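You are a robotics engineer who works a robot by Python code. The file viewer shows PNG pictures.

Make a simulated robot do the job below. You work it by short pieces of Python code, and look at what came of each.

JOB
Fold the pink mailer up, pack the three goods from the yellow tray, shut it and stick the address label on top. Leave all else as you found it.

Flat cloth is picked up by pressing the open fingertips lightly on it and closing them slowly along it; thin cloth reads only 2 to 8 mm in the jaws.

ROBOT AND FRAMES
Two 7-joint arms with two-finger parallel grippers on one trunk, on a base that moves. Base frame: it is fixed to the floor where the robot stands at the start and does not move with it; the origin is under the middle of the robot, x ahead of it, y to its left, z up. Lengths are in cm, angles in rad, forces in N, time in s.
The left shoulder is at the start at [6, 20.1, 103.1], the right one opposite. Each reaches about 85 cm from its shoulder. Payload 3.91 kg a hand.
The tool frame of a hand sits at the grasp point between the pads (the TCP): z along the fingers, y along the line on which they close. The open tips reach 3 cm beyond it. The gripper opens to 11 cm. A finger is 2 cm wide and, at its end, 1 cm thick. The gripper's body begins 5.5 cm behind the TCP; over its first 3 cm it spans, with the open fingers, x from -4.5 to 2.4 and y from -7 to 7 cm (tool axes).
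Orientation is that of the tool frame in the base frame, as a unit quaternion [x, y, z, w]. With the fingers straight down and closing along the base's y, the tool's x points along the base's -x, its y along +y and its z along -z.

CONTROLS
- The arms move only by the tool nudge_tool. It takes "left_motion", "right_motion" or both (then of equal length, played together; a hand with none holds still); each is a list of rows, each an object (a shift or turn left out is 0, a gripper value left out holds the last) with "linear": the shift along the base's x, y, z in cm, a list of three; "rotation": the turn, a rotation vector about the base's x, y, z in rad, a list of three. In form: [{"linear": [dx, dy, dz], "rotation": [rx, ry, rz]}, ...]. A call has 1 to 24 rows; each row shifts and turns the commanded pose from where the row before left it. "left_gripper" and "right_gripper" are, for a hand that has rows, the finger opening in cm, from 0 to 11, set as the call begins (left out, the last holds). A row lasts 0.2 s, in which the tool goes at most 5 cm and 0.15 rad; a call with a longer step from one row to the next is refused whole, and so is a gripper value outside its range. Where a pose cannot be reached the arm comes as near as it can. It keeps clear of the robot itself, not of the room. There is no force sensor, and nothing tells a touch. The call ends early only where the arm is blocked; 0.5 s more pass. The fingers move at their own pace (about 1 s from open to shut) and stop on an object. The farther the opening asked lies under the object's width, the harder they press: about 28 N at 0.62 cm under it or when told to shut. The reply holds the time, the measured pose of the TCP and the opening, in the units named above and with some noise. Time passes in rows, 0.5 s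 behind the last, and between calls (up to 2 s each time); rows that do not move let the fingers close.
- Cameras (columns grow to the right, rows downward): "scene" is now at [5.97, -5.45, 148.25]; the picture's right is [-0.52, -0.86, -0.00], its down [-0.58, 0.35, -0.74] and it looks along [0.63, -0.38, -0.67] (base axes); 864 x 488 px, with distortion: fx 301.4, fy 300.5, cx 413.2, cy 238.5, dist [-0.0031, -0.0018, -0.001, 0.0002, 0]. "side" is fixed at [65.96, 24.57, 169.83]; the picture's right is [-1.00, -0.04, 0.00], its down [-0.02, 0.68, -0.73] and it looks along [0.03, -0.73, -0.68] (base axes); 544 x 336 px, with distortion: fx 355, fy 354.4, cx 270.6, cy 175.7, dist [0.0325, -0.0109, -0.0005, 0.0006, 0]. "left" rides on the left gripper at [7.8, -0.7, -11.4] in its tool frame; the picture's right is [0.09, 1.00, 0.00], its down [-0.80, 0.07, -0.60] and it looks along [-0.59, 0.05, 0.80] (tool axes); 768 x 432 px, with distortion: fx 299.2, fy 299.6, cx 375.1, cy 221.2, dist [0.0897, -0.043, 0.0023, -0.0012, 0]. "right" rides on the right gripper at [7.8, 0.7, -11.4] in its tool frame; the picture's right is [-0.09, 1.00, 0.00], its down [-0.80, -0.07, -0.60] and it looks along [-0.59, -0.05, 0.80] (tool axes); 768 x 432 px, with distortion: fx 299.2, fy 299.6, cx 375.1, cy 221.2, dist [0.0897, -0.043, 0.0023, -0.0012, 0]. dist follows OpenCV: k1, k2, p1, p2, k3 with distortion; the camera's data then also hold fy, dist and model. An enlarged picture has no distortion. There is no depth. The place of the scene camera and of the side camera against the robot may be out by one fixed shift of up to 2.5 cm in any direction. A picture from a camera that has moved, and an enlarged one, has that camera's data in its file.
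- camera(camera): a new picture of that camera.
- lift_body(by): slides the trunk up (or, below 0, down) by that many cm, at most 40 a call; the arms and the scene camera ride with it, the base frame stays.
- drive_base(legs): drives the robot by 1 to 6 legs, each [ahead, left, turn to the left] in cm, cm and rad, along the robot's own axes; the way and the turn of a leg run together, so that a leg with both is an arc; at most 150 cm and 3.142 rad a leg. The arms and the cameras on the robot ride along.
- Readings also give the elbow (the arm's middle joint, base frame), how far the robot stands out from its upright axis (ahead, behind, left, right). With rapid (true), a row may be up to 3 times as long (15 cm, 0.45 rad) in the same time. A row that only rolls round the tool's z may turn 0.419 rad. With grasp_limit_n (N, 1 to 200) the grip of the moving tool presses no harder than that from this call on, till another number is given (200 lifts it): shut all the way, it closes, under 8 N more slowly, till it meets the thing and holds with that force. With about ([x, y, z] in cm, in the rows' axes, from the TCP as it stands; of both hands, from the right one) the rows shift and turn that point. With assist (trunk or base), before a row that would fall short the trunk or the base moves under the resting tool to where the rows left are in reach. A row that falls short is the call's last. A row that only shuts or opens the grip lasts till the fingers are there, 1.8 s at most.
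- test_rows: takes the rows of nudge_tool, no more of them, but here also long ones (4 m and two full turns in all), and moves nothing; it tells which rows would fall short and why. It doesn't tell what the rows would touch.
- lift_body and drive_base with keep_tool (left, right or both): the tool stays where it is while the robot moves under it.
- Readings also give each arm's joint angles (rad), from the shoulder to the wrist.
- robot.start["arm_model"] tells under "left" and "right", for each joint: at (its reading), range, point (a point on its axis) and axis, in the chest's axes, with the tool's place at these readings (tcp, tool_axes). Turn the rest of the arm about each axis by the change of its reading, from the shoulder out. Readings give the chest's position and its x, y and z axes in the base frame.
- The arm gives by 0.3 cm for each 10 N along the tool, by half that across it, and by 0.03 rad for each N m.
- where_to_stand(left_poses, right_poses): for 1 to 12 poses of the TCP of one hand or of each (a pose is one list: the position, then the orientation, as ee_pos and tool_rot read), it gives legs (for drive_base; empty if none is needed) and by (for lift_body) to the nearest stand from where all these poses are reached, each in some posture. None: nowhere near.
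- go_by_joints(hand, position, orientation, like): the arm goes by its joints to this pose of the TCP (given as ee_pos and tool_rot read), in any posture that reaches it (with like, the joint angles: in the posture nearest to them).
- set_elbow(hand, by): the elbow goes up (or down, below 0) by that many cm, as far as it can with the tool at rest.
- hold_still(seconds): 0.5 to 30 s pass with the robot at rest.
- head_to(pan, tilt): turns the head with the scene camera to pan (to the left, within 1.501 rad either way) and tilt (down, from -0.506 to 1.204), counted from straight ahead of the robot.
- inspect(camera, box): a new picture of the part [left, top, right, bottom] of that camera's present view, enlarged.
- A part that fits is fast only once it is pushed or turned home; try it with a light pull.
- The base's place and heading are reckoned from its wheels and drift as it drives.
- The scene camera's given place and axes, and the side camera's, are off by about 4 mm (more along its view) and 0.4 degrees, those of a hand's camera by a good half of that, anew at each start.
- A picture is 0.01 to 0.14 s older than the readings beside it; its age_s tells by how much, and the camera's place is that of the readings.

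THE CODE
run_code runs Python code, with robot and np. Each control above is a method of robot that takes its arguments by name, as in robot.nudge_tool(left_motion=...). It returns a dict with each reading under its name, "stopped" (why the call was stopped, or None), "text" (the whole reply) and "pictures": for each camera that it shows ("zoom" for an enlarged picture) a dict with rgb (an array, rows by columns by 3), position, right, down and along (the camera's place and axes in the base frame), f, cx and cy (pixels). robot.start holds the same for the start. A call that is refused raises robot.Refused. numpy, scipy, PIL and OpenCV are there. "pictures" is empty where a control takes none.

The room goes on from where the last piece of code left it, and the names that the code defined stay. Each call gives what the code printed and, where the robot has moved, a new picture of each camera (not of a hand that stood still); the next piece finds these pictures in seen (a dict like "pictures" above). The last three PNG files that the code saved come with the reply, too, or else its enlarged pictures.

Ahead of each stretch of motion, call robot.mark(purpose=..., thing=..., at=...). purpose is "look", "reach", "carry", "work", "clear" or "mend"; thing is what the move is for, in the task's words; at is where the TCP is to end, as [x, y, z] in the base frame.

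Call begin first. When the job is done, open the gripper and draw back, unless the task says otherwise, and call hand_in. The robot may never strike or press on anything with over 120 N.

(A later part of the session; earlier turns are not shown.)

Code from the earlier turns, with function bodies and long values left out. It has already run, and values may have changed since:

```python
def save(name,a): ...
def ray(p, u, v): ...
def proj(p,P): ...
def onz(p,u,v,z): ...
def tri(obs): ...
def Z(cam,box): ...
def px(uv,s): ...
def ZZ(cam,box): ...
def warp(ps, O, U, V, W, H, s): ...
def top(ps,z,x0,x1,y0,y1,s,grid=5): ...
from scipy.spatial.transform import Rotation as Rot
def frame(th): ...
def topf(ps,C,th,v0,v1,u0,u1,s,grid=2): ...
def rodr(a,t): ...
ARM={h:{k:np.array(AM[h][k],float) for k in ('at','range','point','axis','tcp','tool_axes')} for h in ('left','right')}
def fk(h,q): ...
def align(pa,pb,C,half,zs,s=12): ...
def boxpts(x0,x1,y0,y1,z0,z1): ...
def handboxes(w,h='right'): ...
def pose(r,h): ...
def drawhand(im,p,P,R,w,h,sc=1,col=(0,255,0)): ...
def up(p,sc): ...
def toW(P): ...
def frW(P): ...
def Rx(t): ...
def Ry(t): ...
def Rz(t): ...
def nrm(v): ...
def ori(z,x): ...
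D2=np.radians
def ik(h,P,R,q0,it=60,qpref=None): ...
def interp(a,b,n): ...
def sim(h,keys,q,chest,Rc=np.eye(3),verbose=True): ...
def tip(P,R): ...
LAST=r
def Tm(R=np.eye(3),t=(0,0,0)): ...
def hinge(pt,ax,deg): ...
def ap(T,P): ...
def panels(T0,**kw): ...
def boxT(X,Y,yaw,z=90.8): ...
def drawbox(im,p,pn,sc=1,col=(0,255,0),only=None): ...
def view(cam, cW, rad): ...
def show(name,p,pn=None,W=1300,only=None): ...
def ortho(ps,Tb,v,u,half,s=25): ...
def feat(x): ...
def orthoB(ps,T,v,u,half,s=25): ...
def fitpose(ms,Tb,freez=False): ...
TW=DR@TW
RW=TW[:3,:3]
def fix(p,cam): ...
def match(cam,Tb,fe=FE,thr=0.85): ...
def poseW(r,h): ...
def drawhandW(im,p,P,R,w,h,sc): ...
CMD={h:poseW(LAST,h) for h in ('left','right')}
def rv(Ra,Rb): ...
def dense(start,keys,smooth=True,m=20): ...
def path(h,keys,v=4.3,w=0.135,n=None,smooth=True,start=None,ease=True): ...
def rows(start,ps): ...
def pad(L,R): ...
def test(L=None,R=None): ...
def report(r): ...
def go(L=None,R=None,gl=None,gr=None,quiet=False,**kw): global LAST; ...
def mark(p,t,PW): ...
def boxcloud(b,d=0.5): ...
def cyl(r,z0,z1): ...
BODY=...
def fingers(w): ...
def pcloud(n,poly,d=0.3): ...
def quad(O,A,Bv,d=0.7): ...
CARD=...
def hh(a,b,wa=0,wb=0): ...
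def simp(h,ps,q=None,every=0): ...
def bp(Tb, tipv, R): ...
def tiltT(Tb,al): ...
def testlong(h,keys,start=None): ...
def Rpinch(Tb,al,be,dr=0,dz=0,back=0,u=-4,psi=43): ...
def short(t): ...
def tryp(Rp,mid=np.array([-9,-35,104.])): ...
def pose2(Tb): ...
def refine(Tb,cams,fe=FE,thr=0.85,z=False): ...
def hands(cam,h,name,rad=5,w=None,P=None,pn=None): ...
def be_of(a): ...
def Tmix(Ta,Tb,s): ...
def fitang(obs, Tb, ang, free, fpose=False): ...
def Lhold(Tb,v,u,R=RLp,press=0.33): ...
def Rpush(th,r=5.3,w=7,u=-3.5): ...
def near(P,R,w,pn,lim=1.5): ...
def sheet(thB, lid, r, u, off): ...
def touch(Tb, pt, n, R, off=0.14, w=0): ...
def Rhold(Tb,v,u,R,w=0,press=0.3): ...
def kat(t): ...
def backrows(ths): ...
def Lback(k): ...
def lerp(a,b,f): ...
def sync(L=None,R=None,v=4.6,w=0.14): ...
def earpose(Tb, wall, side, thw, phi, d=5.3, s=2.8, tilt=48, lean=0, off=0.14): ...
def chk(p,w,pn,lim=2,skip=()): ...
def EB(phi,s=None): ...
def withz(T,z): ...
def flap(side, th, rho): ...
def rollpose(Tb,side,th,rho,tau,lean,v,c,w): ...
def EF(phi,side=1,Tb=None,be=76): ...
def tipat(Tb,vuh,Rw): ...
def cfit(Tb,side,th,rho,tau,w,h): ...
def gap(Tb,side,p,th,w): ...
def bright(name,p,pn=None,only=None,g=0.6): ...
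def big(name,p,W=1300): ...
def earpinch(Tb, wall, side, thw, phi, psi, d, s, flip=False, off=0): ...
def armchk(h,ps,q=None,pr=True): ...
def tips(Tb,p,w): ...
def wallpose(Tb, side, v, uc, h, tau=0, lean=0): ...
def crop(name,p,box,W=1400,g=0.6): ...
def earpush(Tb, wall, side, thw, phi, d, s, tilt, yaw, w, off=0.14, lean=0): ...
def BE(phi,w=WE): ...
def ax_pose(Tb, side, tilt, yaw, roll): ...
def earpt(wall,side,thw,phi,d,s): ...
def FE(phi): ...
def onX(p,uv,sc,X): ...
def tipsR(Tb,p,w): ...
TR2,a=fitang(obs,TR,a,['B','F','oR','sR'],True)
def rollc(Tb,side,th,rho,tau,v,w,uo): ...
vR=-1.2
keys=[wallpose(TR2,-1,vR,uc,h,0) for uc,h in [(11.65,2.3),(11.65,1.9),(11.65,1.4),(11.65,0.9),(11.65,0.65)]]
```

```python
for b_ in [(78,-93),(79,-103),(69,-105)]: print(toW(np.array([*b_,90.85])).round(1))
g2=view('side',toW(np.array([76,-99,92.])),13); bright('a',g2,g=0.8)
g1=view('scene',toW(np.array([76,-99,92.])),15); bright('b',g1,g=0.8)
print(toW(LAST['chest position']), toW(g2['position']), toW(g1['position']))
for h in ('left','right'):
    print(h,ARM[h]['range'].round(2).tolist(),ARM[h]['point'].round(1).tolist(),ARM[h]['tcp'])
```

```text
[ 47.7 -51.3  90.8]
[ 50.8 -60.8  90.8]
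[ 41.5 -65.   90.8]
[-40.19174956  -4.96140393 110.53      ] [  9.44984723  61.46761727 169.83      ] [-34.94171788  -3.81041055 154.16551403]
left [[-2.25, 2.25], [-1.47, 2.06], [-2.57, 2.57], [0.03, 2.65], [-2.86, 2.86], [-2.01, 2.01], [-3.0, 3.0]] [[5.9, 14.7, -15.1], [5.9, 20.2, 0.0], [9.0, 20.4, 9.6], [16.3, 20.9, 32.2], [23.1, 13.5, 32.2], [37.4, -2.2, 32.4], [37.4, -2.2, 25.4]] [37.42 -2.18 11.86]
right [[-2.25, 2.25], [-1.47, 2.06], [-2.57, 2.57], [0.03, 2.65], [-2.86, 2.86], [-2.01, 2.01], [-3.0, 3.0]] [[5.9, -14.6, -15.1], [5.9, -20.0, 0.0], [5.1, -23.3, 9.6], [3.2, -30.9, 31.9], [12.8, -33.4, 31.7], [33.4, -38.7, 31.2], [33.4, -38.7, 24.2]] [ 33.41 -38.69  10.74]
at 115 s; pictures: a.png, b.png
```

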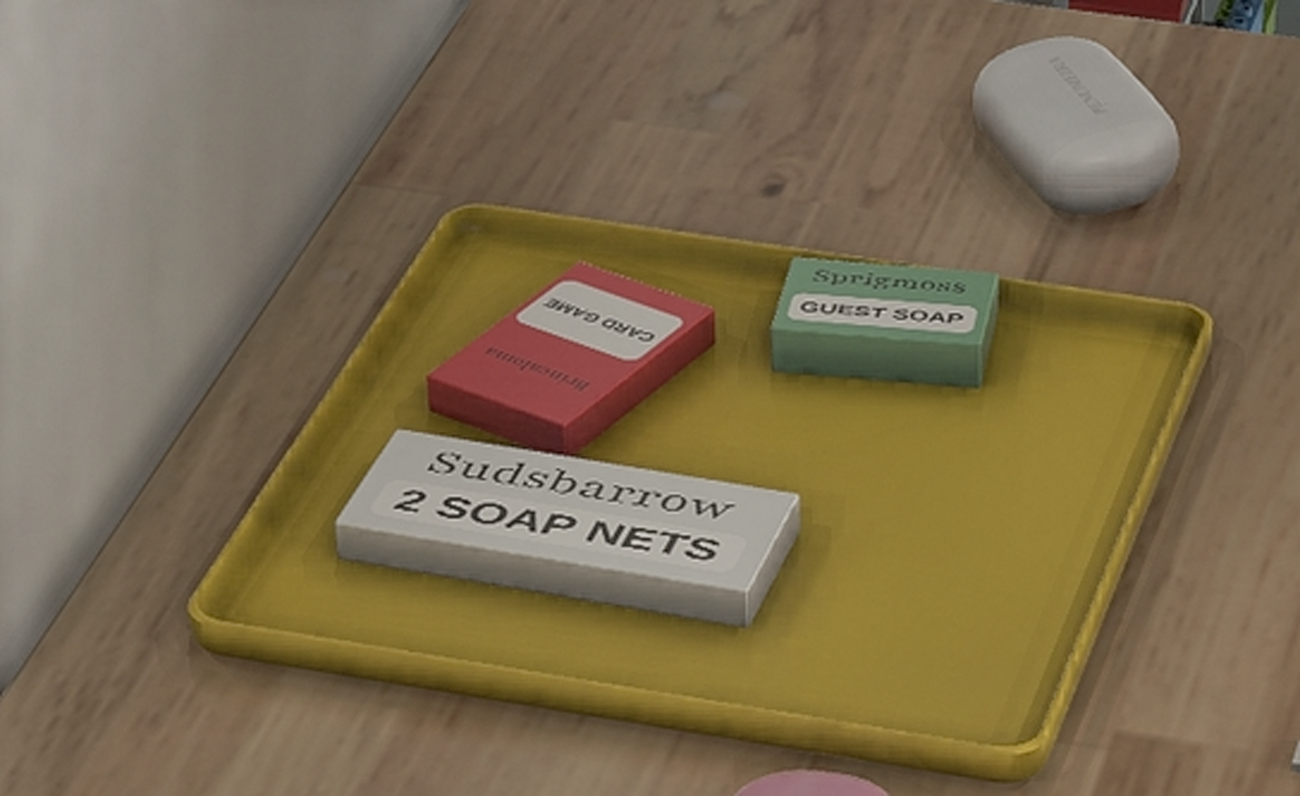

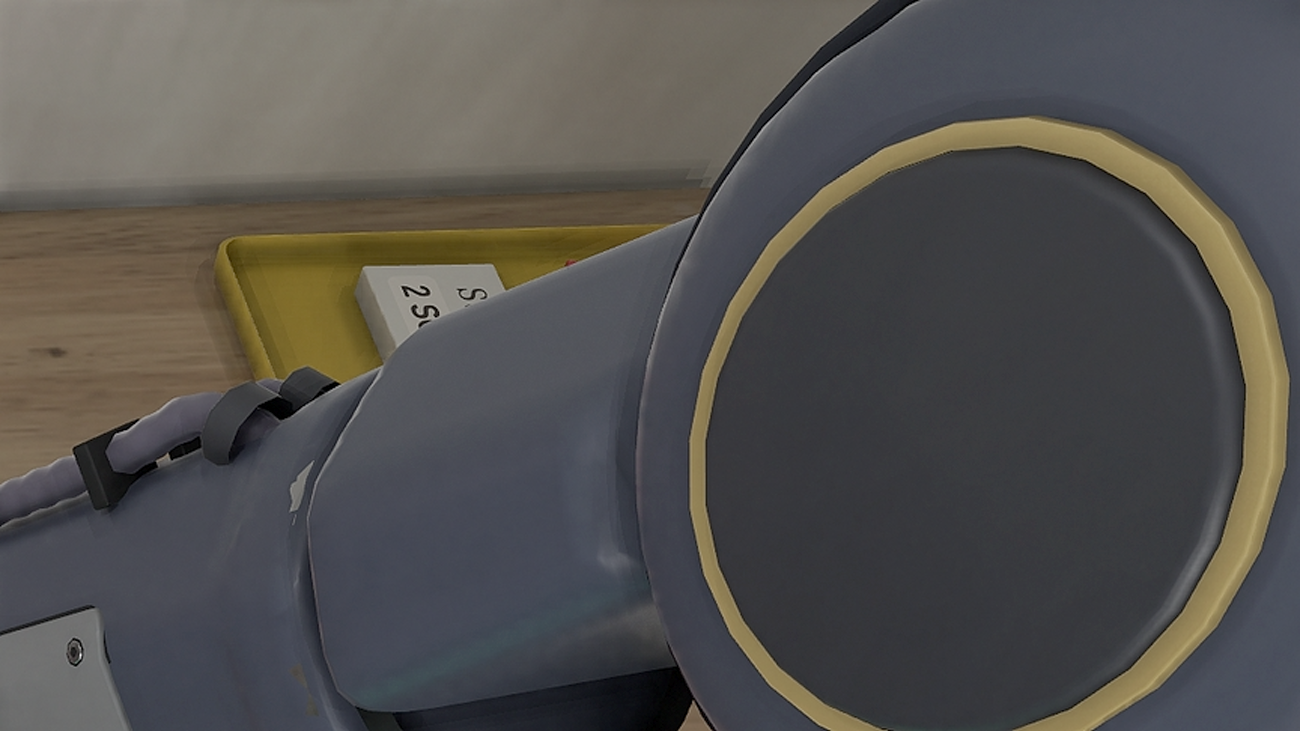

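```python
sA=1300/g1['rgb'].shape[1]; sB=1300/g2['rgb'].shape[1]
for u1,u2 in [((363,266),(336,518)),((494,264),(397,430)),((226,238),(192,607))]:
    X,res=tri([(g1,*px(u1,sA)),(g2,*px(u2,sB))]); print(toW(X).round(2),res)
def onzW(p,uv,sc,z): return toW(onz(p,*px(uv,sc),z))
def hgt(p,sc,top,bot,zb):
    B=onzW(p,bot,sc,zb); zs=np.arange(zb,zb+5,0.02); d=[np.linalg.norm((onzW(p,top,sc,z)-B)[:2]) for z in zs]; return B.round(2),round(zs[np.argmin(d)]-zb,2)
for n,t,b_ in [('white',(336,518),(338,557)),('white',(749,591),(747,626)),('red',(428,378),(430,408)),('red',(567,424),(566,455)),('green',(772,332),(773,370)),('green',(980,344),(978,387))]:
    print(n,hgt(g2,sB,t,b_,90.9))
for n,cs,zt in [('white',[(336,518),(397,430),(800,492),(749,591)],92.6),('red',[(428,378),(581,262),(715,307),(567,424)],92.5),('green',[(772,332),(791,257),(998,272),(980,344)],92.9),('tray',[(186,612),(455,203),(1218,306),(1045,752)],92.0)]:
    C=np.array([onzW(g2,c,sB,zt) for c in cs]); print(n,C[:,:2].round(1).tolist(),C.mean(0).round(1),np.linalg.norm(C-np.roll(C,1,0),axis=1).round(1))
print(onzW(g2,(350,182),sB,90.6),onzW(g2,(10,690),sB,90.6))
```

```text
[ 54.24 -47.54  92.44] [0.06 0.06]
[ 54.2  -53.22  92.26] [0.02 0.02]
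[ 57.13 -42.42  92.05] [0.04 0.04]
white (array([ 54.39, -47.76,  90.9 ]), np.float64(1.44))
white (array([ 40.91, -47.36,  90.9 ]), np.float64(1.3))
red (array([ 54.34, -56.72,  90.9 ]), np.float64(1.14))
red (array([ 49.17, -55.15,  90.9 ]), np.float64(1.16))
green (array([ 44.02, -61.8 ,  90.9 ]), np.float64(1.44))
green (array([ 37.16, -62.49,  90.9 ]), np.float64(1.64))
white [[54.2, -47.4], [54.0, -52.7], [40.6, -52.5], [40.7, -46.8]] [ 47.4 -49.8  92.6] [13.5  5.3 13.4  5.6]
red [[54.1, -56.0], [51.4, -64.3], [46.2, -62.6], [48.9, -54.5]] [ 50.1 -59.4  92.5] [5.4 8.7 5.4 8.5]
green [[43.8, -60.9], [44.4, -65.7], [37.5, -66.5], [37.0, -61.9]] [ 40.7 -63.7  92.9] [6.9 4.8 7.  4.6]
tray [[57.3, -42.3], [57.0, -67.8], [30.1, -67.7], [30.3, -41.9]] [ 43.7 -54.9  92. ] [27.  25.5 26.9 25.8]
[ 61.96502866 -70.53962467  90.6       ] [ 61.85461866 -38.90175957  90.6       ]
at 115 s; pictures: none, as the robot has not moved
```

```python
print(robot.start['text'][-600:])
print(robot.start.keys())
sd=fix(robot.camera(camera='side')['pictures']['side'],'side'); sc_=fix(robot.camera(camera='scene')['pictures']['scene'],'scene')
zb=ZZ('side',[340,160,544,336]); bright('a',zb,g=0.5)
zs=ZZ('scene',[240,300,620,488]); bright('b',zs,g=0.5)
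```

```text
_width: 10.99
left_joint angles: [-0.784, 0.454, 0.016, 1.368, -0.25, 1.576, 0.831]
left_elbow: [16.58, 20.64, 135.37]
right_ee_pos: [33.64, -38.87, 113.61]
right_tool_rot: [0.0, 1.0, 0.001, -0.001]
right_grip_width: 10.98
right_joint angles: [0.262, -0.082, 0.017, 1.59, -0.337, 1.546, -0.251]
right_elbow: [3.33, -30.8, 134.93]
trunk travel left (down, up): [-47.5, 11.5]
robot x, y, heading: [0.07, -0.02, 0.002]
stands out: [43.0, 28.7, 29.8, 45.9]
chest position: [0.04, -0.04, 103.13]
chest axes: [[1.0, 0.0, -0.0012], [0.0, 1.0, 0.0009], [0.0012, -0.0009, 1.0]]
head pan, tilt: [-0.543, 0.738]
dict_keys(['stopped', 'text', 'time_s', 'left_ee_pos', 'left_tool_rot', 'left_grip_width', 'left_joint angles', 'left_elbow', 'right_ee_pos', 'right_tool_rot', 'right_grip_width', 'right_joint angles', 'right_elbow', 'trunk travel left (down, up)', 'robot x, y, heading', 'stands out', 'chest position', 'chest axes', 'head pan, tilt', 'pictures', 'arm_model'])
at 115 s; pictures: a.png, b.png
```

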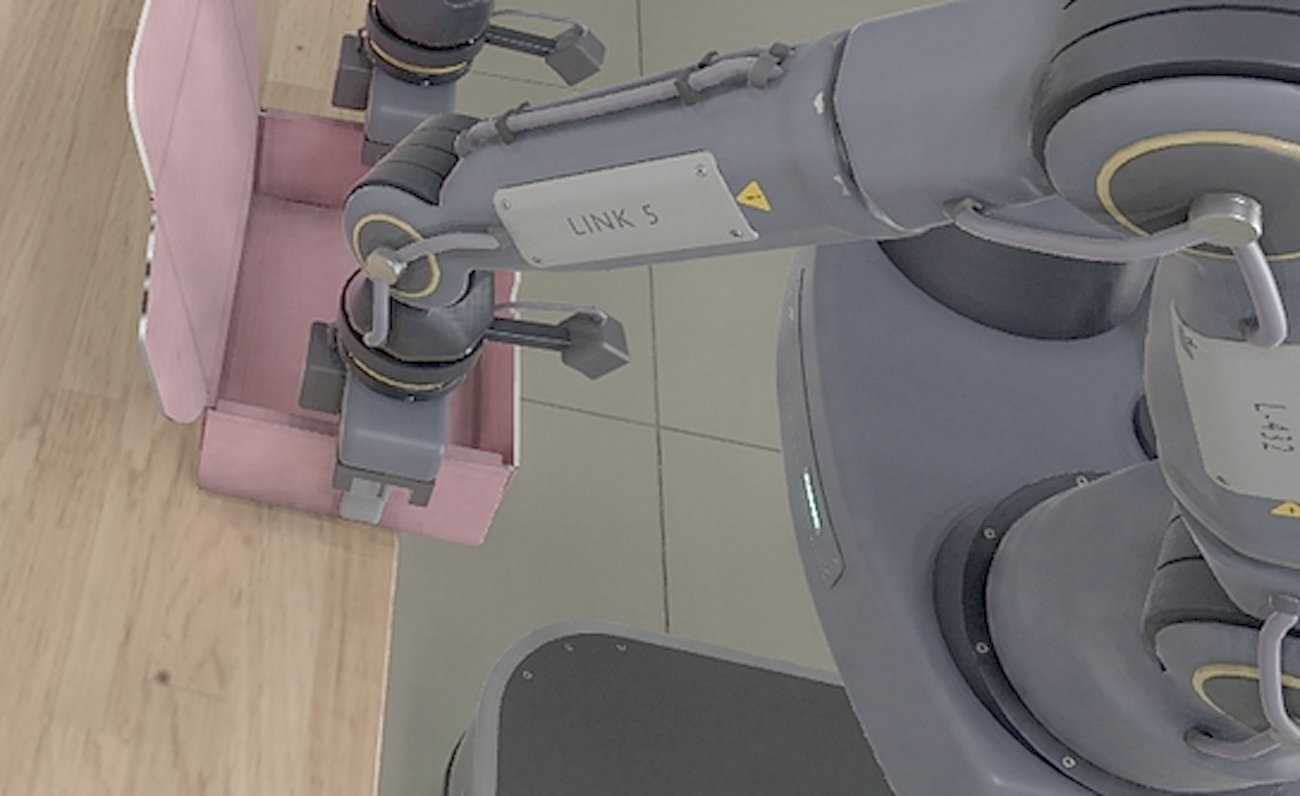

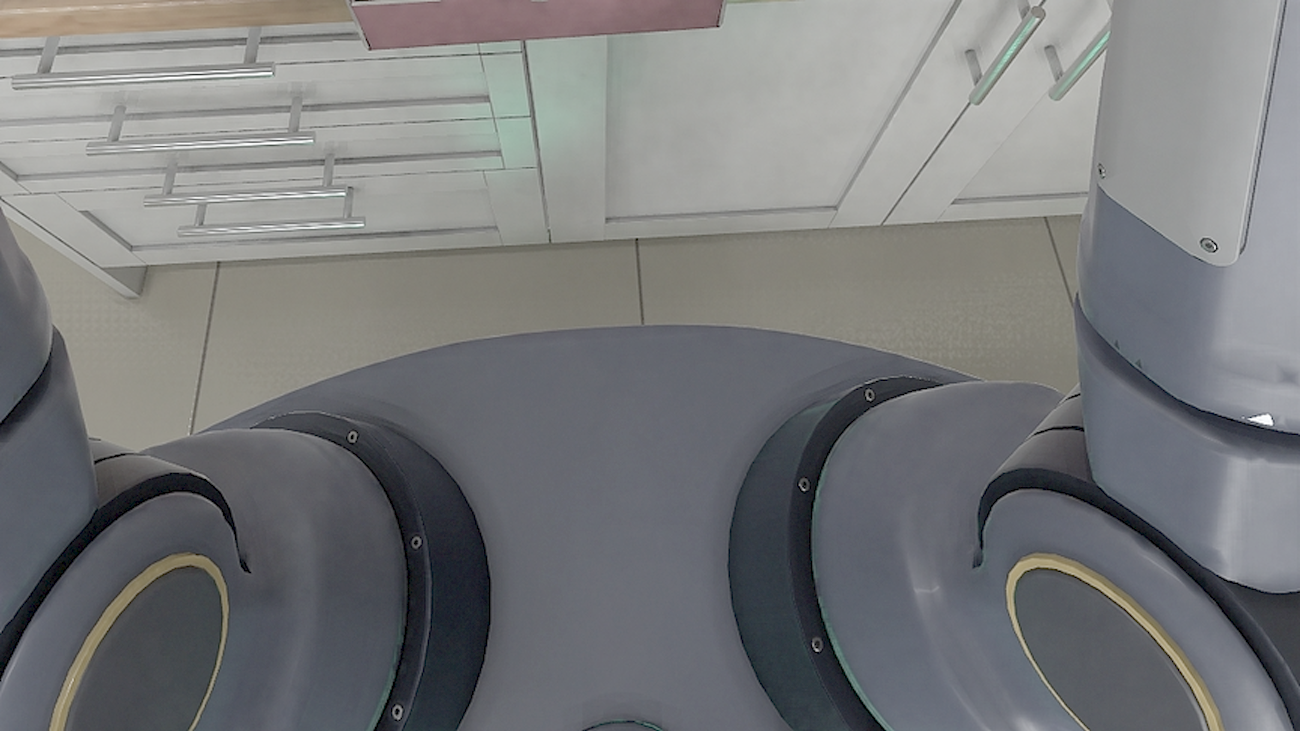

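```python
sb=1300/zb['rgb'].shape[1]; ss=1300/zs['rgb'].shape[1]
C0=toW(LAST['chest position'])
for zt in (20,25,30,35):
    print(zt,[(onzW(zb,c,sb,zt)-C0)[:2].round(1).tolist() for c in [(478,790),(482,690),(505,648),(550,625),(600,620),(700,640),(840,680)]])
for zt in (3,8,12): print('low',zt,[(onzW(zb,c,sb,zt)-C0)[:2].round(1).tolist() for c in [(445,790),(455,745)]])
for zt in (86,89,92):
    print('chest',zt,[(onzW(zs,c,ss,zt)-C0)[:2].round(1).tolist() for c in [(195,432),(400,355),(650,325),(850,343),(980,380)]],[(onzW(zb,c,sb,zt)-C0)[:2].round(1).tolist() for c in [(800,255),(778,400),(800,550),(890,790)]])
print([onX(zs,c,ss,3).round(1) for c in [(148,266),(550,243),(885,224)]], onzW(zs,(137,298),ss,0))
```

```text
20 [[22.9, -5.8], [22.9, -15.7], [20.9, -20.6], [16.6, -24.2], [11.8, -26.0], [2.2, -26.3], [-10.7, -25.4]]
25 [[23.8, -3.4], [23.8, -12.9], [21.8, -17.7], [17.7, -21.2], [13.0, -22.9], [3.8, -23.2], [-8.7, -22.3]]
30 [[24.7, -1.0], [24.7, -10.2], [22.8, -14.8], [18.8, -18.2], [14.3, -19.8], [5.4, -20.1], [-6.6, -19.2]]
35 [[25.6, 1.4], [25.6, -7.4], [23.8, -11.9], [19.9, -15.1], [15.6, -16.8], [7.0, -17.0], [-4.6, -16.2]]
low 3 [[23.1, -13.1], [22.4, -18.1]]
low 8 [[23.9, -10.7], [23.2, -15.6]]
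low 12 [[24.5, -8.8], [23.8, -13.6]]
chest 86 [[14.7, 23.9], [18.1, 12.3], [19.0, -2.9], [17.3, -15.0], [14.9, -22.3]] [[15.0, -16.2], [17.5, -3.4], [17.2, 7.3], [14.1, 20.7]]
chest 89 [[14.3, 22.9], [17.5, 11.8], [18.4, -2.7], [16.8, -14.3], [14.5, -21.2]] [[16.2, -13.3], [18.7, -0.9], [18.4, 9.4], [15.4, 22.3]]
chest 92 [[13.8, 21.9], [17.0, 11.3], [17.8, -2.6], [16.3, -13.5], [14.1, -20.2]] [[17.5, -10.3], [19.8, 1.6], [19.5, 11.5], [16.6, 24.0]]
[array([ 3. , 51.4, 16.9]), array([ 3. ,  0. , 17.3]), array([  3. , -43.5,  17.5])] [ 3.42316976 58.84959737  0.        ]
at 115 s; pictures: none, as the robot has not moved
```

```python
dP=np.array([11.2,-1.0,0])
L0=CMD['left']; L0=(L0[0]+np.array([0,0.1,0.1]),L0[1]); R0=wallpose(TR2,-1,vR,11.6,1.1,0)
fr=[0,0.12,0.36,0.64,0.88,1.0]
Lp=[(L0[0]+f*dP,L0[1]) for f in fr]; Rp=[(R0[0]+f*dP,R0[1]) for f in fr]
test(Lp,Rp)
mark('carry','pink mailer',Rp[-1][0])
r=go(Lp,Rp,grasp_limit_n=200)
T9=TR2.copy(); T9[:3,3]+=dP
up_=lambda p,d:(p[0]+np.array([0,0,d]),p[1])
mark('clear','pink mailer',Rp[-1][0]+np.array([0,0,7.5]))
r=go([CMD['left'],up_(Lp[-1],2),up_(Lp[-1],5.2),up_(Lp[-1],7.3)],[CMD['right'],up_(Rp[-1],2),up_(Rp[-1],5.4),up_(Rp[-1],7.7)],gl=3,gr=3)
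bright('a',view('scene',ap(T9,[0,0,4]),13)); bright('b',view('left',ap(T9,[0,-11,1]),7),g=0.5); bright('c',view('right',ap(T9,[0,11,1]),7),g=0.45)
```

```text
6 rows: every row is in reach
left W [13.64  8.5  95.83] meas-cmd [0.09 0.2  0.13] [0.002 0.002 0.001] grip 0.91 q [-0.23, 0.819, -0.082, 1.452, -0.351, 0.965, 0.396]
right W [ 14.13 -14.46  95.39] meas-cmd [0.03 0.14 0.37] [-0.002  0.002 -0.004] grip 0.87 q [-0.375, 0.887, -0.227, 1.4, -0.206, 0.956, 0.335]
['time_s: 116.4', "left joints allow a turn about the tool's z of: [3.84, -3.491]", "right joints allow a turn about the tool's z of: [3.316, -3.84]"] stopped: None
left W [ 13.45   8.3  103.01] meas-cmd [-0.1   0.    0.01] [-0.001 -0.006  0.001] grip 3.0 q [-0.276, 0.709, -0.07, 1.396, -0.332, 1.129, 0.386]
right W [ 14.06 -14.34 103.  ] meas-cmd [-0.04  0.27  0.28] [-0.002  0.004 -0.004] grip 2.99 q [-0.422, 0.778, -0.223, 1.332, -0.202, 1.143, 0.333]
['time_s: 118.5', "left joints allow a turn about the tool's z of: [3.665, -3.491]", "right joints allow a turn about the tool's z of: [3.316, -3.665]"] stopped: None
at 119 s; pictures: scene, right, left, side, a.png, b.png, c.png
```

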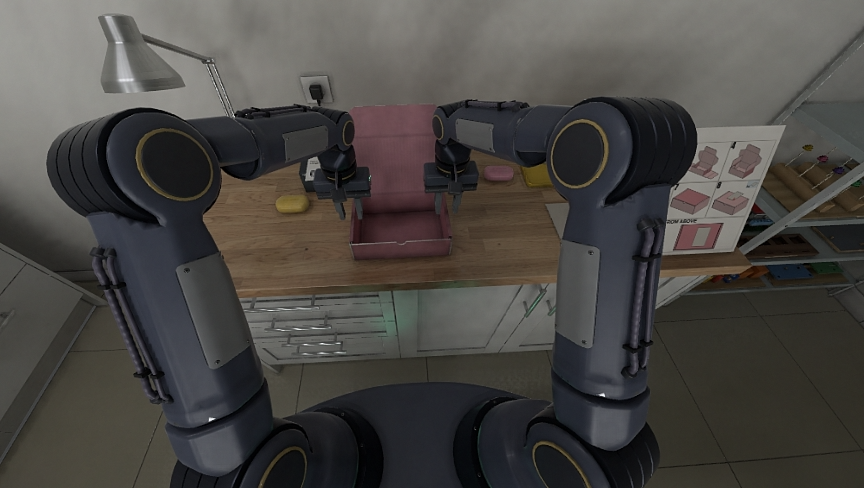

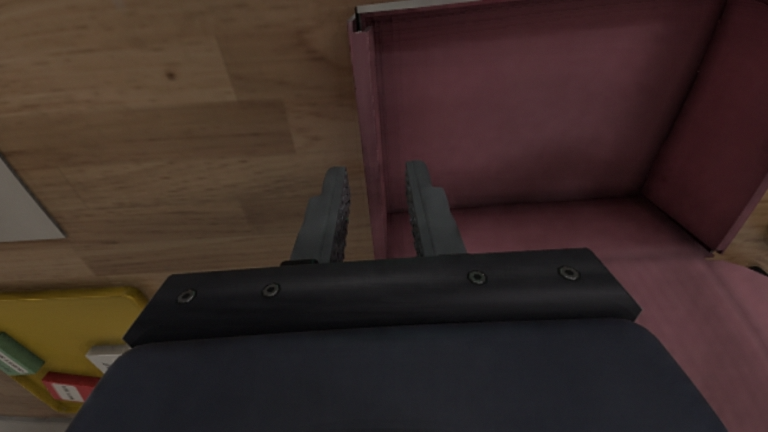

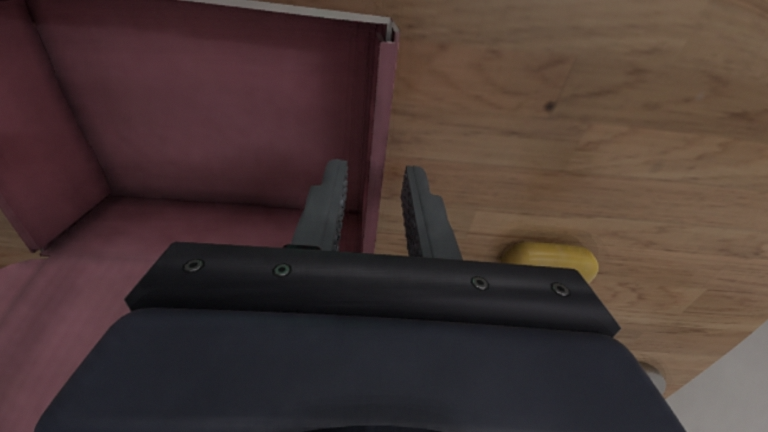

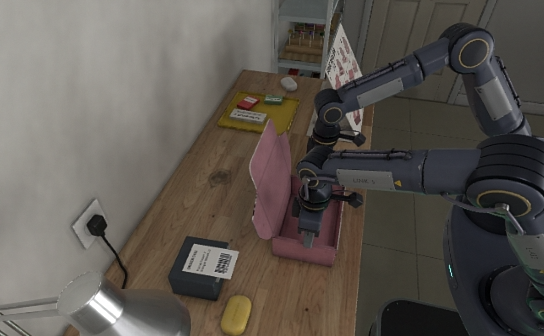

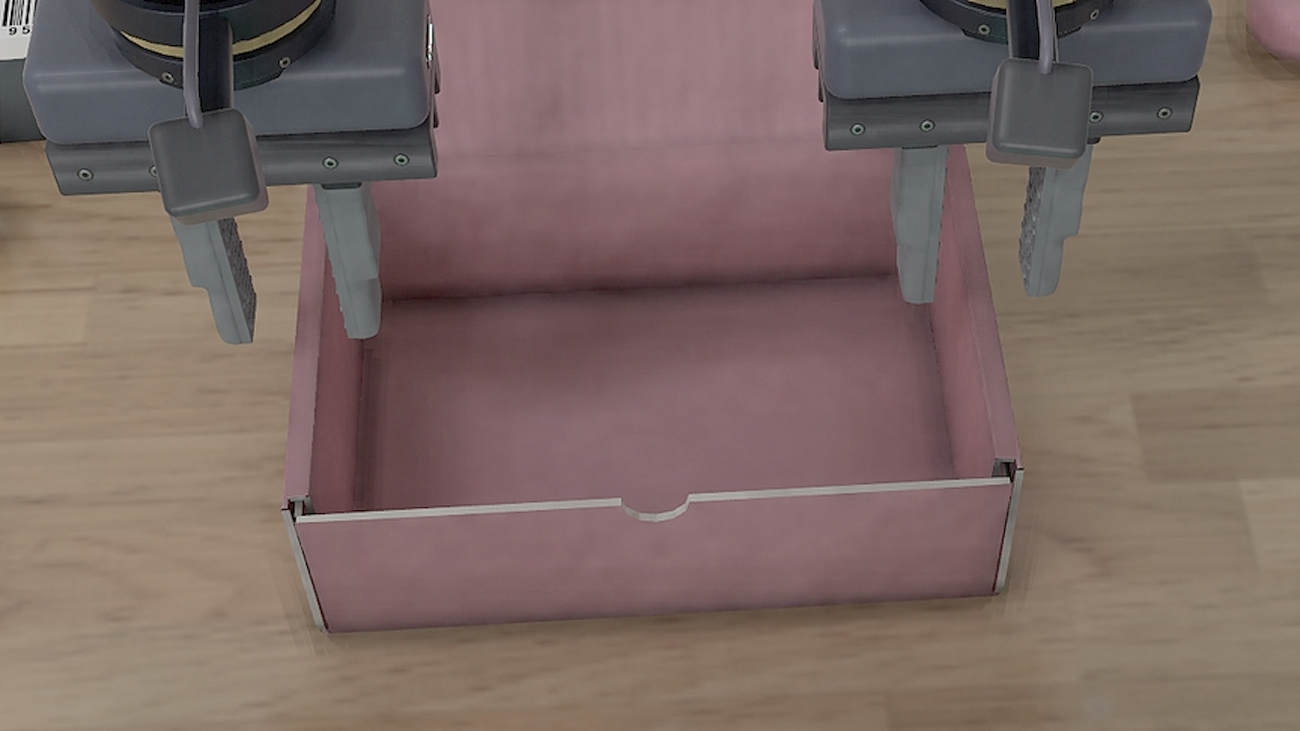

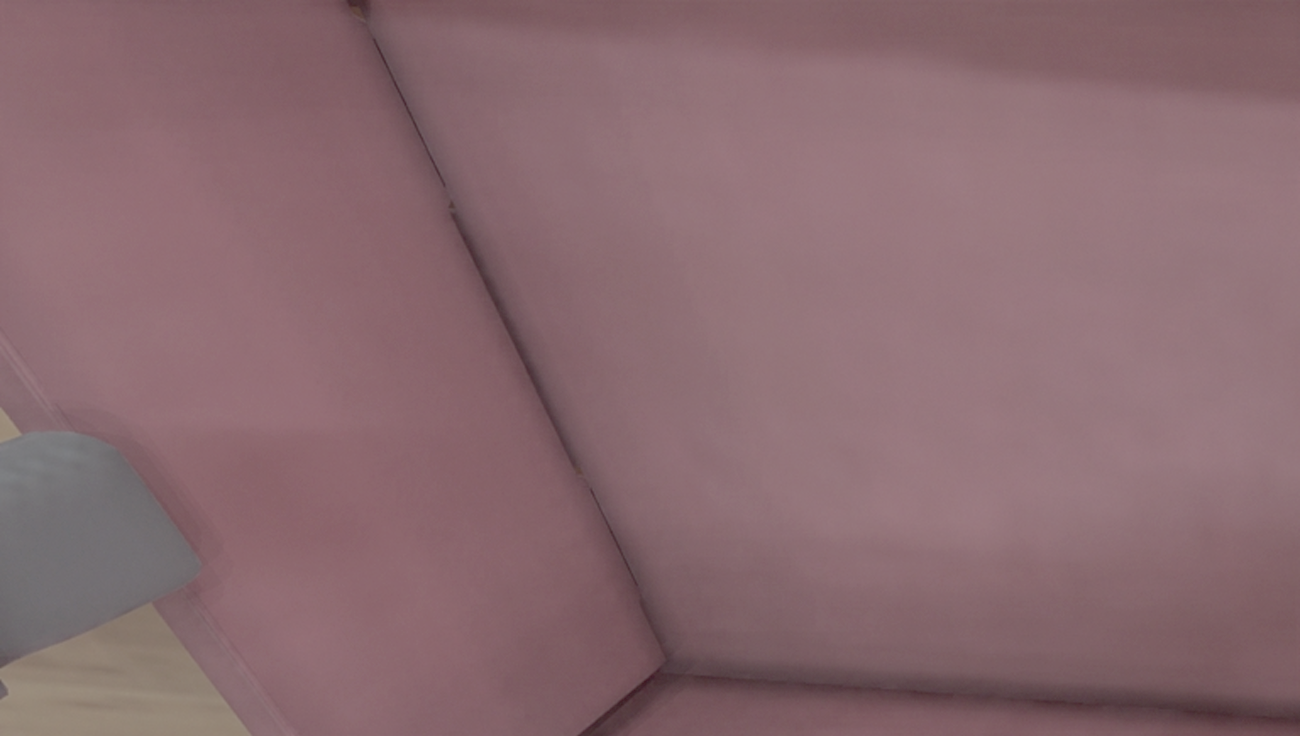

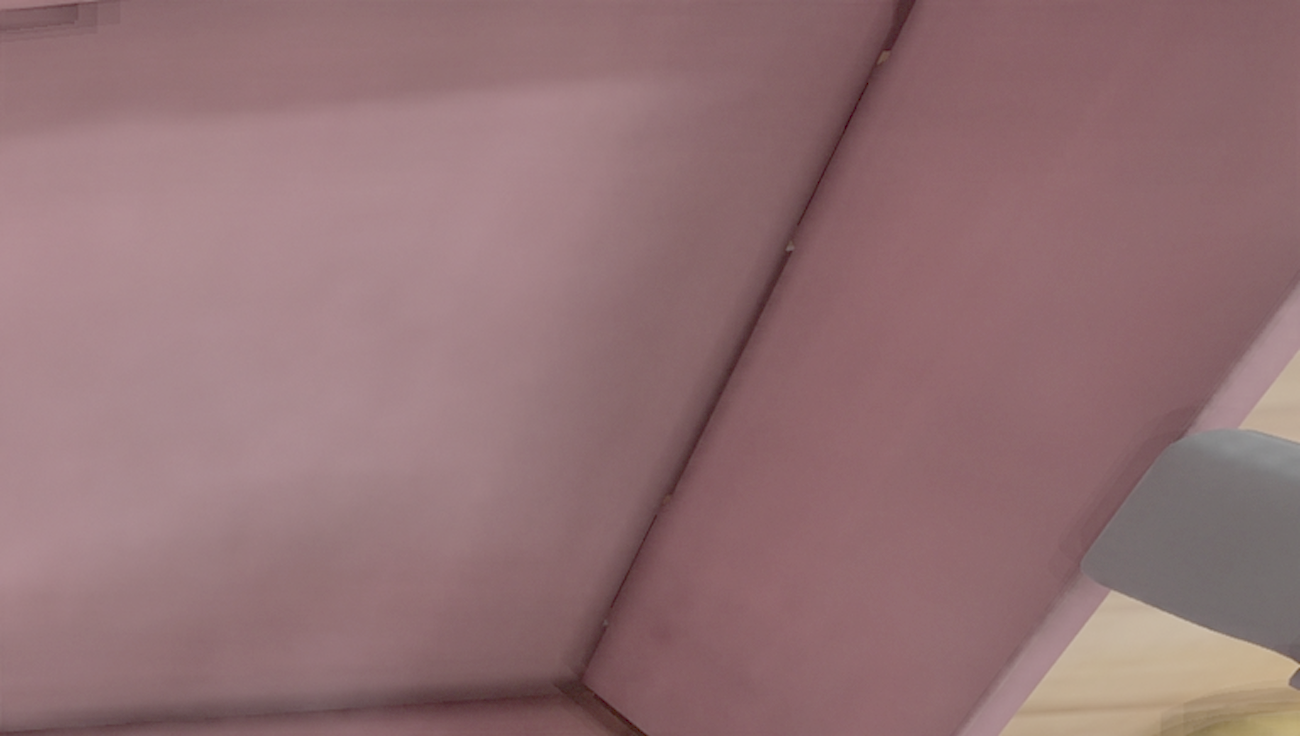

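```python
L0,R0=CMD['left'],CMD['right']
mv=lambda p,d:(p[0]+np.array(d,float),p[1])
Lp=[mv(L0,[0,1.1,-0.5]),mv(L0,[0,1.4,-1.3]),mv(L0,[0,1.4,-1.85]),mv(L0,[0,1.4,-2.2])]
Rp=[mv(R0,[0,-1.2,-0.5]),mv(R0,[0,-1.5,-1.3]),mv(R0,[0,-1.5,-1.85]),mv(R0,[0,-1.5,-2.15])]
mark('work','pink mailer inner wall tops',Rp[-1][0])
r=go(Lp,Rp)
bright('a',view('scene',ap(T9,[0,0,4]),11)); bright('b',view('left',ap(T9,[0,-11,1]),7),g=0.5); bright('c',view('right',ap(T9,[0,11,1]),7),g=0.45)
```

```text
left W [ 13.48   9.61 101.46] meas-cmd [-0.07 -0.09  0.66] [-0.005 -0.007  0.001] grip 3.0 q [-0.239, 0.723, -0.075, 1.415, -0.332, 1.084, 0.36]
right W [ 14.04 -15.86 101.66] meas-cmd [-0.05  0.25  1.09] [ 0.006 -0.001 -0.002] grip 3.04 q [-0.382, 0.778, -0.223, 1.363, -0.202, 1.094, 0.3]
['time_s: 119.7', "left joints allow a turn about the tool's z of: [3.665, -3.491]", "right joints allow a turn about the tool's z of: [3.491, -3.665]"] stopped: None
at 120 s; pictures: scene, right, left, side, a.png, b.png, c.png
```

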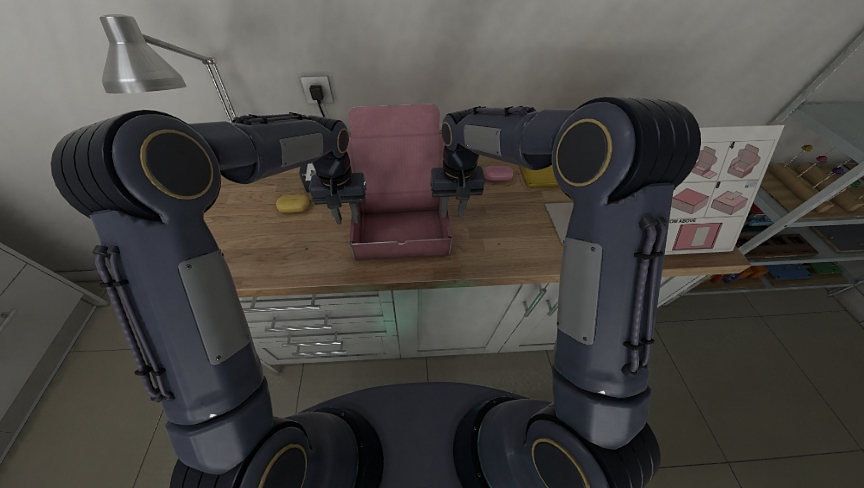

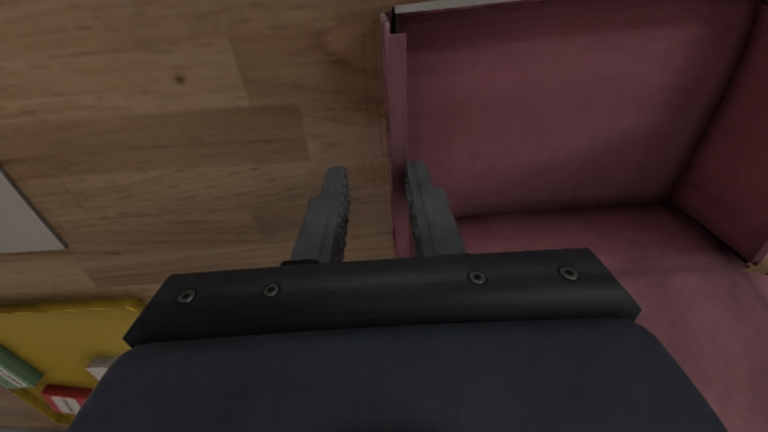

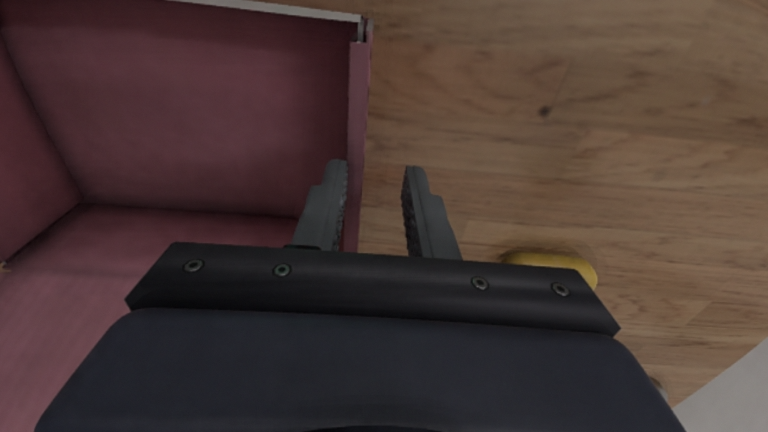

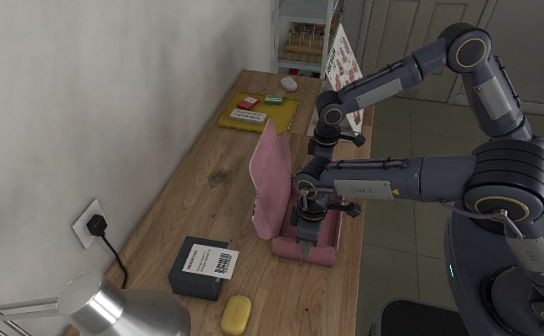

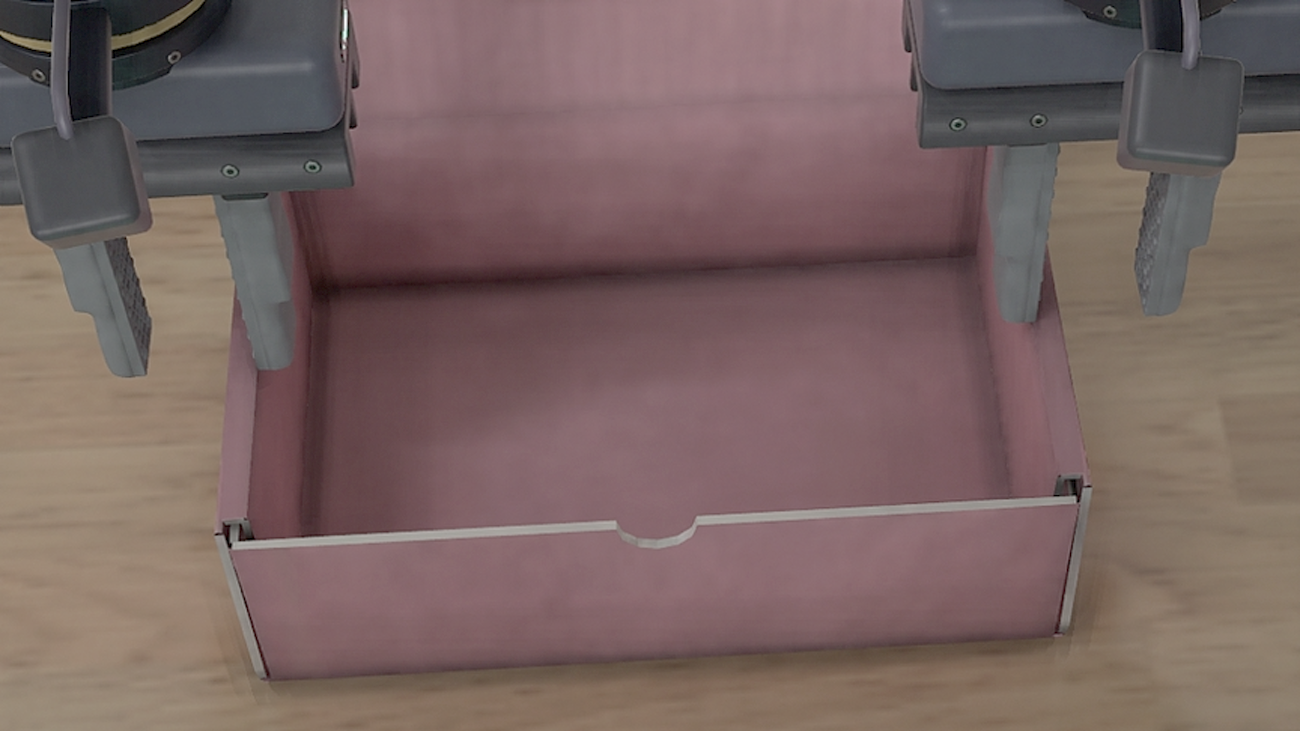

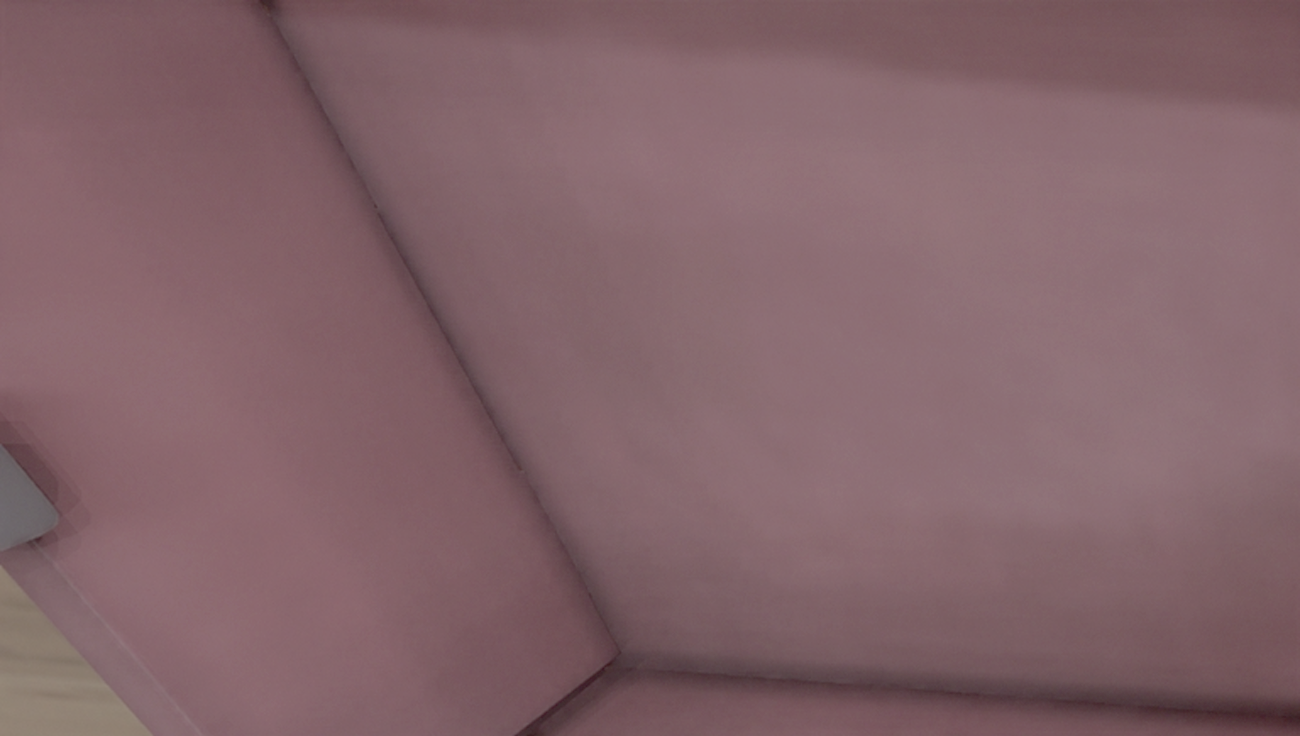

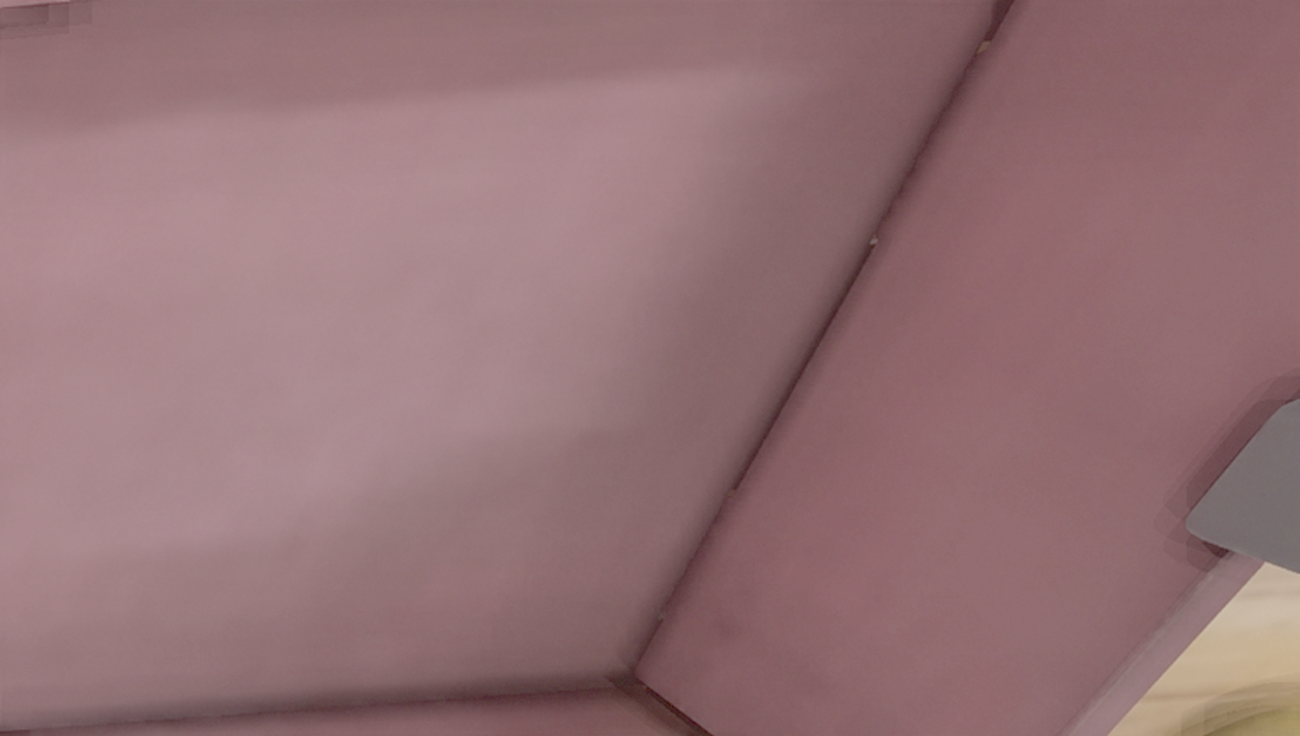

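```python
def chestpose(Xc,Yc,al,z): return np.array([Xc,Yc,z]),Rz(D2(al))
def armsim(h,ps,ch,Rc,q,pr=True,tag=''):
    lo,hi=ARM[h]['range'].T; worst=0; mm=9; dm=99; q4=9; q6=9
    for (P,R) in ps:
        q,ep,er,pts=ik(h,Rc.T@(P-ch),Rc.T@R,q); worst=max(worst,ep+10*er); mm=min(mm,np.minimum(q-lo,hi-q).min()); q4=min(q4,q[3]); q6=min(q6,abs(q[5]))
        S,E,Wr=[Rc@pts[i]+ch for i in (1,3,5)]
        for A_,B_,ra,rb in ((S,E,6.5,6.5),(E,Wr,6.5,4.5),(Wr,P-12*R[:,2],5,4.5)):
            dm=min(dm,(CARD.query(np.linspace(A_,B_,16))[0]-np.linspace(ra,rb,16)).min())
        dm=min(dm,CARD.query(BODY@R.T+P)[0].min())
    if pr: print(tag,h,'err %.2f marg %.2f card %.1f q4min %.2f |q6|min %.2f'%(worst,mm,dm,q4,q6),'q',q.round(2),'elb',E.round(0),'wr',Wr.round(0))
    return q,worst,dm
def grasp(C,jaw,tilt,zt):
    # jaw: heading of the closing line (deg from +Y, counter-clockwise); camera side = heading 180+jaw; tilt>0 leans the hand toward the camera side
    R=Rz(D2(jaw))@np.array([[-1.,0,0],[0,1,0],[0,0,-1]]); R=Rot.from_rotvec(R[:,1]*D2(-tilt)).as_matrix()@R
    return (np.array([C[0],C[1],zt+abs(np.sin(D2(tilt)))*0.9])-3*R[:,2],R)
print(Rz(0.1)[0],grasp((0,0),0,15,0)[1].round(2), CARD.data.min(0),CARD.data.max(0))
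GW=lambda t=15:grasp((45,-50),0,t,91.1); GR=lambda t=15:grasp((50.2,-59.7),-18,t,91.1); GG=lambda t=15:grasp((40.8,-64.3),-96,t,91.1)
q0=np.array(LAST['right_joint angles'])
for Xc,Yc,al in [(-32,-30,35),(-32,-36,35),(-32,-42,35),(-32.3,-34,45),(-32.3,-40,45),(-31,-36,25)]:
    ch,Rc=chestpose(Xc,Yc,al,114.6); print(Xc,Yc,al,'sh',(Rc@[5.9,-20,0]+ch).round(1))
    st=grasp((17,-24),al,0,102); q1,_,_=armsim('right',[st]*3,ch,Rc,q0,False)
    for n,G_ in (('W',GW(15)),('R',GR(20)),('G',GG(15))):
        via=(np.array([33,-34,104.]),lerp(st,G_,0.7)[1])
        armsim('right',dense(st,[via,up_(G_,6),G_],False,5),ch,Rc,q1,tag='  '+n)
```

```text
[ 0.99500417 -0.09983342  0.        ] [[-0.97  0.    0.26]
 [ 0.    1.    0.  ]
 [-0.26  0.   -0.97]] [  4.  -90.3  90.6] [ 23.5 -44.8 116.4]
-32 -30 35 sh [-15.7 -43.  114.6]
  W right err 0.00 marg 0.81 card 3.5 q4min 1.11 |q6|min 0.71 q [ 0.54  0.84 -0.33  1.12  0.03  0.71 -0.15] elb [ 13. -47. 132.] wr [ 39. -50. 114.]
  R right err 0.00 marg 0.74 card 1.5 q4min 0.78 |q6|min 0.71 q [ 0.69  0.97 -0.37  0.79  0.06  0.79  0.05] elb [ 15. -50. 127.] wr [ 43. -57. 113.]
  G right err 0.00 marg 0.81 card 1.7 q4min 0.84 |q6|min 0.90 q [ 0.55  1.   -0.77  0.86  0.19  1.08  1.34] elb [ 16. -46. 127.] wr [ 41. -58. 114.]
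-32 -36 35 sh [-15.7 -49.  114.6]
  W right err 0.00 marg 0.94 card 3.7 q4min 1.13 |q6|min 0.70 q [ 0.42  0.86 -0.34  1.15 -0.03  0.7  -0.  ] elb [ 13. -50. 132.] wr [ 39. -50. 114.]
  R right err 0.00 marg 0.83 card 2.3 q4min 0.87 |q6|min 0.74 q [ 0.56  0.96 -0.39  0.88  0.    0.75  0.19] elb [ 15. -52. 128.] wr [ 43. -57. 113.]
  G right err 0.00 marg 0.84 card 2.4 q4min 0.93 |q6|min 0.94 q [ 0.42  1.   -0.8   0.95  0.17  1.06  1.44] elb [ 15. -48. 128.] wr [ 41. -58. 114.]
-32 -42 35 sh [-15.7 -55.  114.6]
  W right err 0.00 marg 1.00 card 3.6 q4min 1.12 |q6|min 0.71 q [ 0.31  0.9  -0.36  1.13 -0.07  0.71  0.14] elb [ 13. -53. 132.] wr [ 39. -50. 114.]
  R right err 0.00 marg 0.87 card 2.7 q4min 0.90 |q6|min 0.74 q [ 0.45  0.98 -0.42  0.92 -0.04  0.74  0.32] elb [ 15. -55. 128.] wr [ 43. -57. 113.]
  G right err 0.00 marg 0.81 card 2.7 q4min 0.97 |q6|min 1.01 q [ 0.3   1.02 -0.81  0.99  0.16  1.06  1.54] elb [ 15. -51. 129.] wr [ 41. -58. 114.]
-32.3 -34 45 sh [-14.  -44.  114.6]
  W right err 0.00 marg 0.77 card 4.5 q4min 1.21 |q6|min 0.66 q [ 0.66  0.76 -0.38  1.22  0.12  0.66 -0.19] elb [ 14. -46. 133.] wr [ 39. -50. 114.]
  R right err 0.00 marg 0.77 card 3.1 q4min 0.92 |q6|min 0.68 q [ 0.81  0.88 -0.4   0.93  0.14  0.72  0.02] elb [ 16. -49. 129.] wr [ 43. -57. 113.]
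  G right err 0.00 marg 0.77 card 3.1 q4min 0.97 |q6|min 0.88 q [ 0.66  0.92 -0.8   0.99  0.23  1.02  1.32] elb [ 17. -45. 128.] wr [ 41. -58. 114.]
-32.3 -40 45 sh [-14.  -50.  114.6]
  W right err 0.00 marg 0.91 card 4.6 q4min 1.23 |q6|min 0.65 q [ 0.54  0.78 -0.39  1.24  0.04  0.65 -0.02] elb [ 14. -50. 133.] wr [ 39. -50. 114.]
  R right err 0.00 marg 0.91 card 3.8 q4min 0.99 |q6|min 0.68 q [ 0.69  0.87 -0.43  1.    0.07  0.68  0.16] elb [ 16. -52. 130.] wr [ 43. -57. 113.]
  G right err 0.00 marg 0.90 card 3.6 q4min 1.05 |q6|min 0.93 q [ 0.52  0.92 -0.83  1.07  0.21  1.    1.42] elb [ 16. -47. 129.] wr [ 41. -58. 114.]
-31 -36 25 sh [-17.2 -51.6 114.6]
  W right err 0.00 marg 1.01 card 2.8 q4min 1.04 |q6|min 0.75 q [ 0.24  0.96 -0.31  1.06 -0.11  0.75  0.09] elb [ 13. -52. 131.] wr [ 39. -50. 114.]
  R right err 0.00 marg 0.74 card 1.1 q4min 0.77 |q6|min 0.79 q [ 0.37  1.06 -0.37  0.79 -0.08  0.8   0.27] elb [ 14. -54. 126.] wr [ 43. -57. 113.]
  G right err 0.00 marg 0.79 card 1.5 q4min 0.85 |q6|min 0.99 q [ 0.24  1.09 -0.77  0.87  0.12  1.11  1.51] elb [ 14. -50. 127.] wr [ 41. -58. 114.]
at 120 s; pictures: none, as the robot has not moved
```

```python
import linecache
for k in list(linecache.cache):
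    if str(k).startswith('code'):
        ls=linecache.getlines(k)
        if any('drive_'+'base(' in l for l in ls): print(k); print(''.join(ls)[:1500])
ps_=[]
for G_ in (GW(10),GR(15),GG(10),grasp((15,-3),0,0,91.2)):
    ps_.append([float(x) for x in frW(G_[0])]+[float(x) for x in Rot.from_matrix(RW@G_[1]).as_quat()])
print(robot.where_to_stand(right_poses=ps_)['text'])
print(TW, LAST['robot x, y, heading'], toW(np.array([*LAST['robot x, y, heading'][:2],0])))
```

```text
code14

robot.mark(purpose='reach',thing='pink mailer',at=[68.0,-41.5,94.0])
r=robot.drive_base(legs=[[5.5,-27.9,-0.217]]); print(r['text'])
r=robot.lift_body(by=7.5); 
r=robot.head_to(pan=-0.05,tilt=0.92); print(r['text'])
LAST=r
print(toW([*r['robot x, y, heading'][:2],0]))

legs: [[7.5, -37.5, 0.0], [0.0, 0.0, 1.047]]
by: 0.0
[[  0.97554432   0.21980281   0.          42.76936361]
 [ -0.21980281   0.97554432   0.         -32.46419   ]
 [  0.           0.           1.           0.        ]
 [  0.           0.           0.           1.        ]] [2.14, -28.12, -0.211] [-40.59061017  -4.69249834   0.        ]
at 120 s; pictures: scene, side
```

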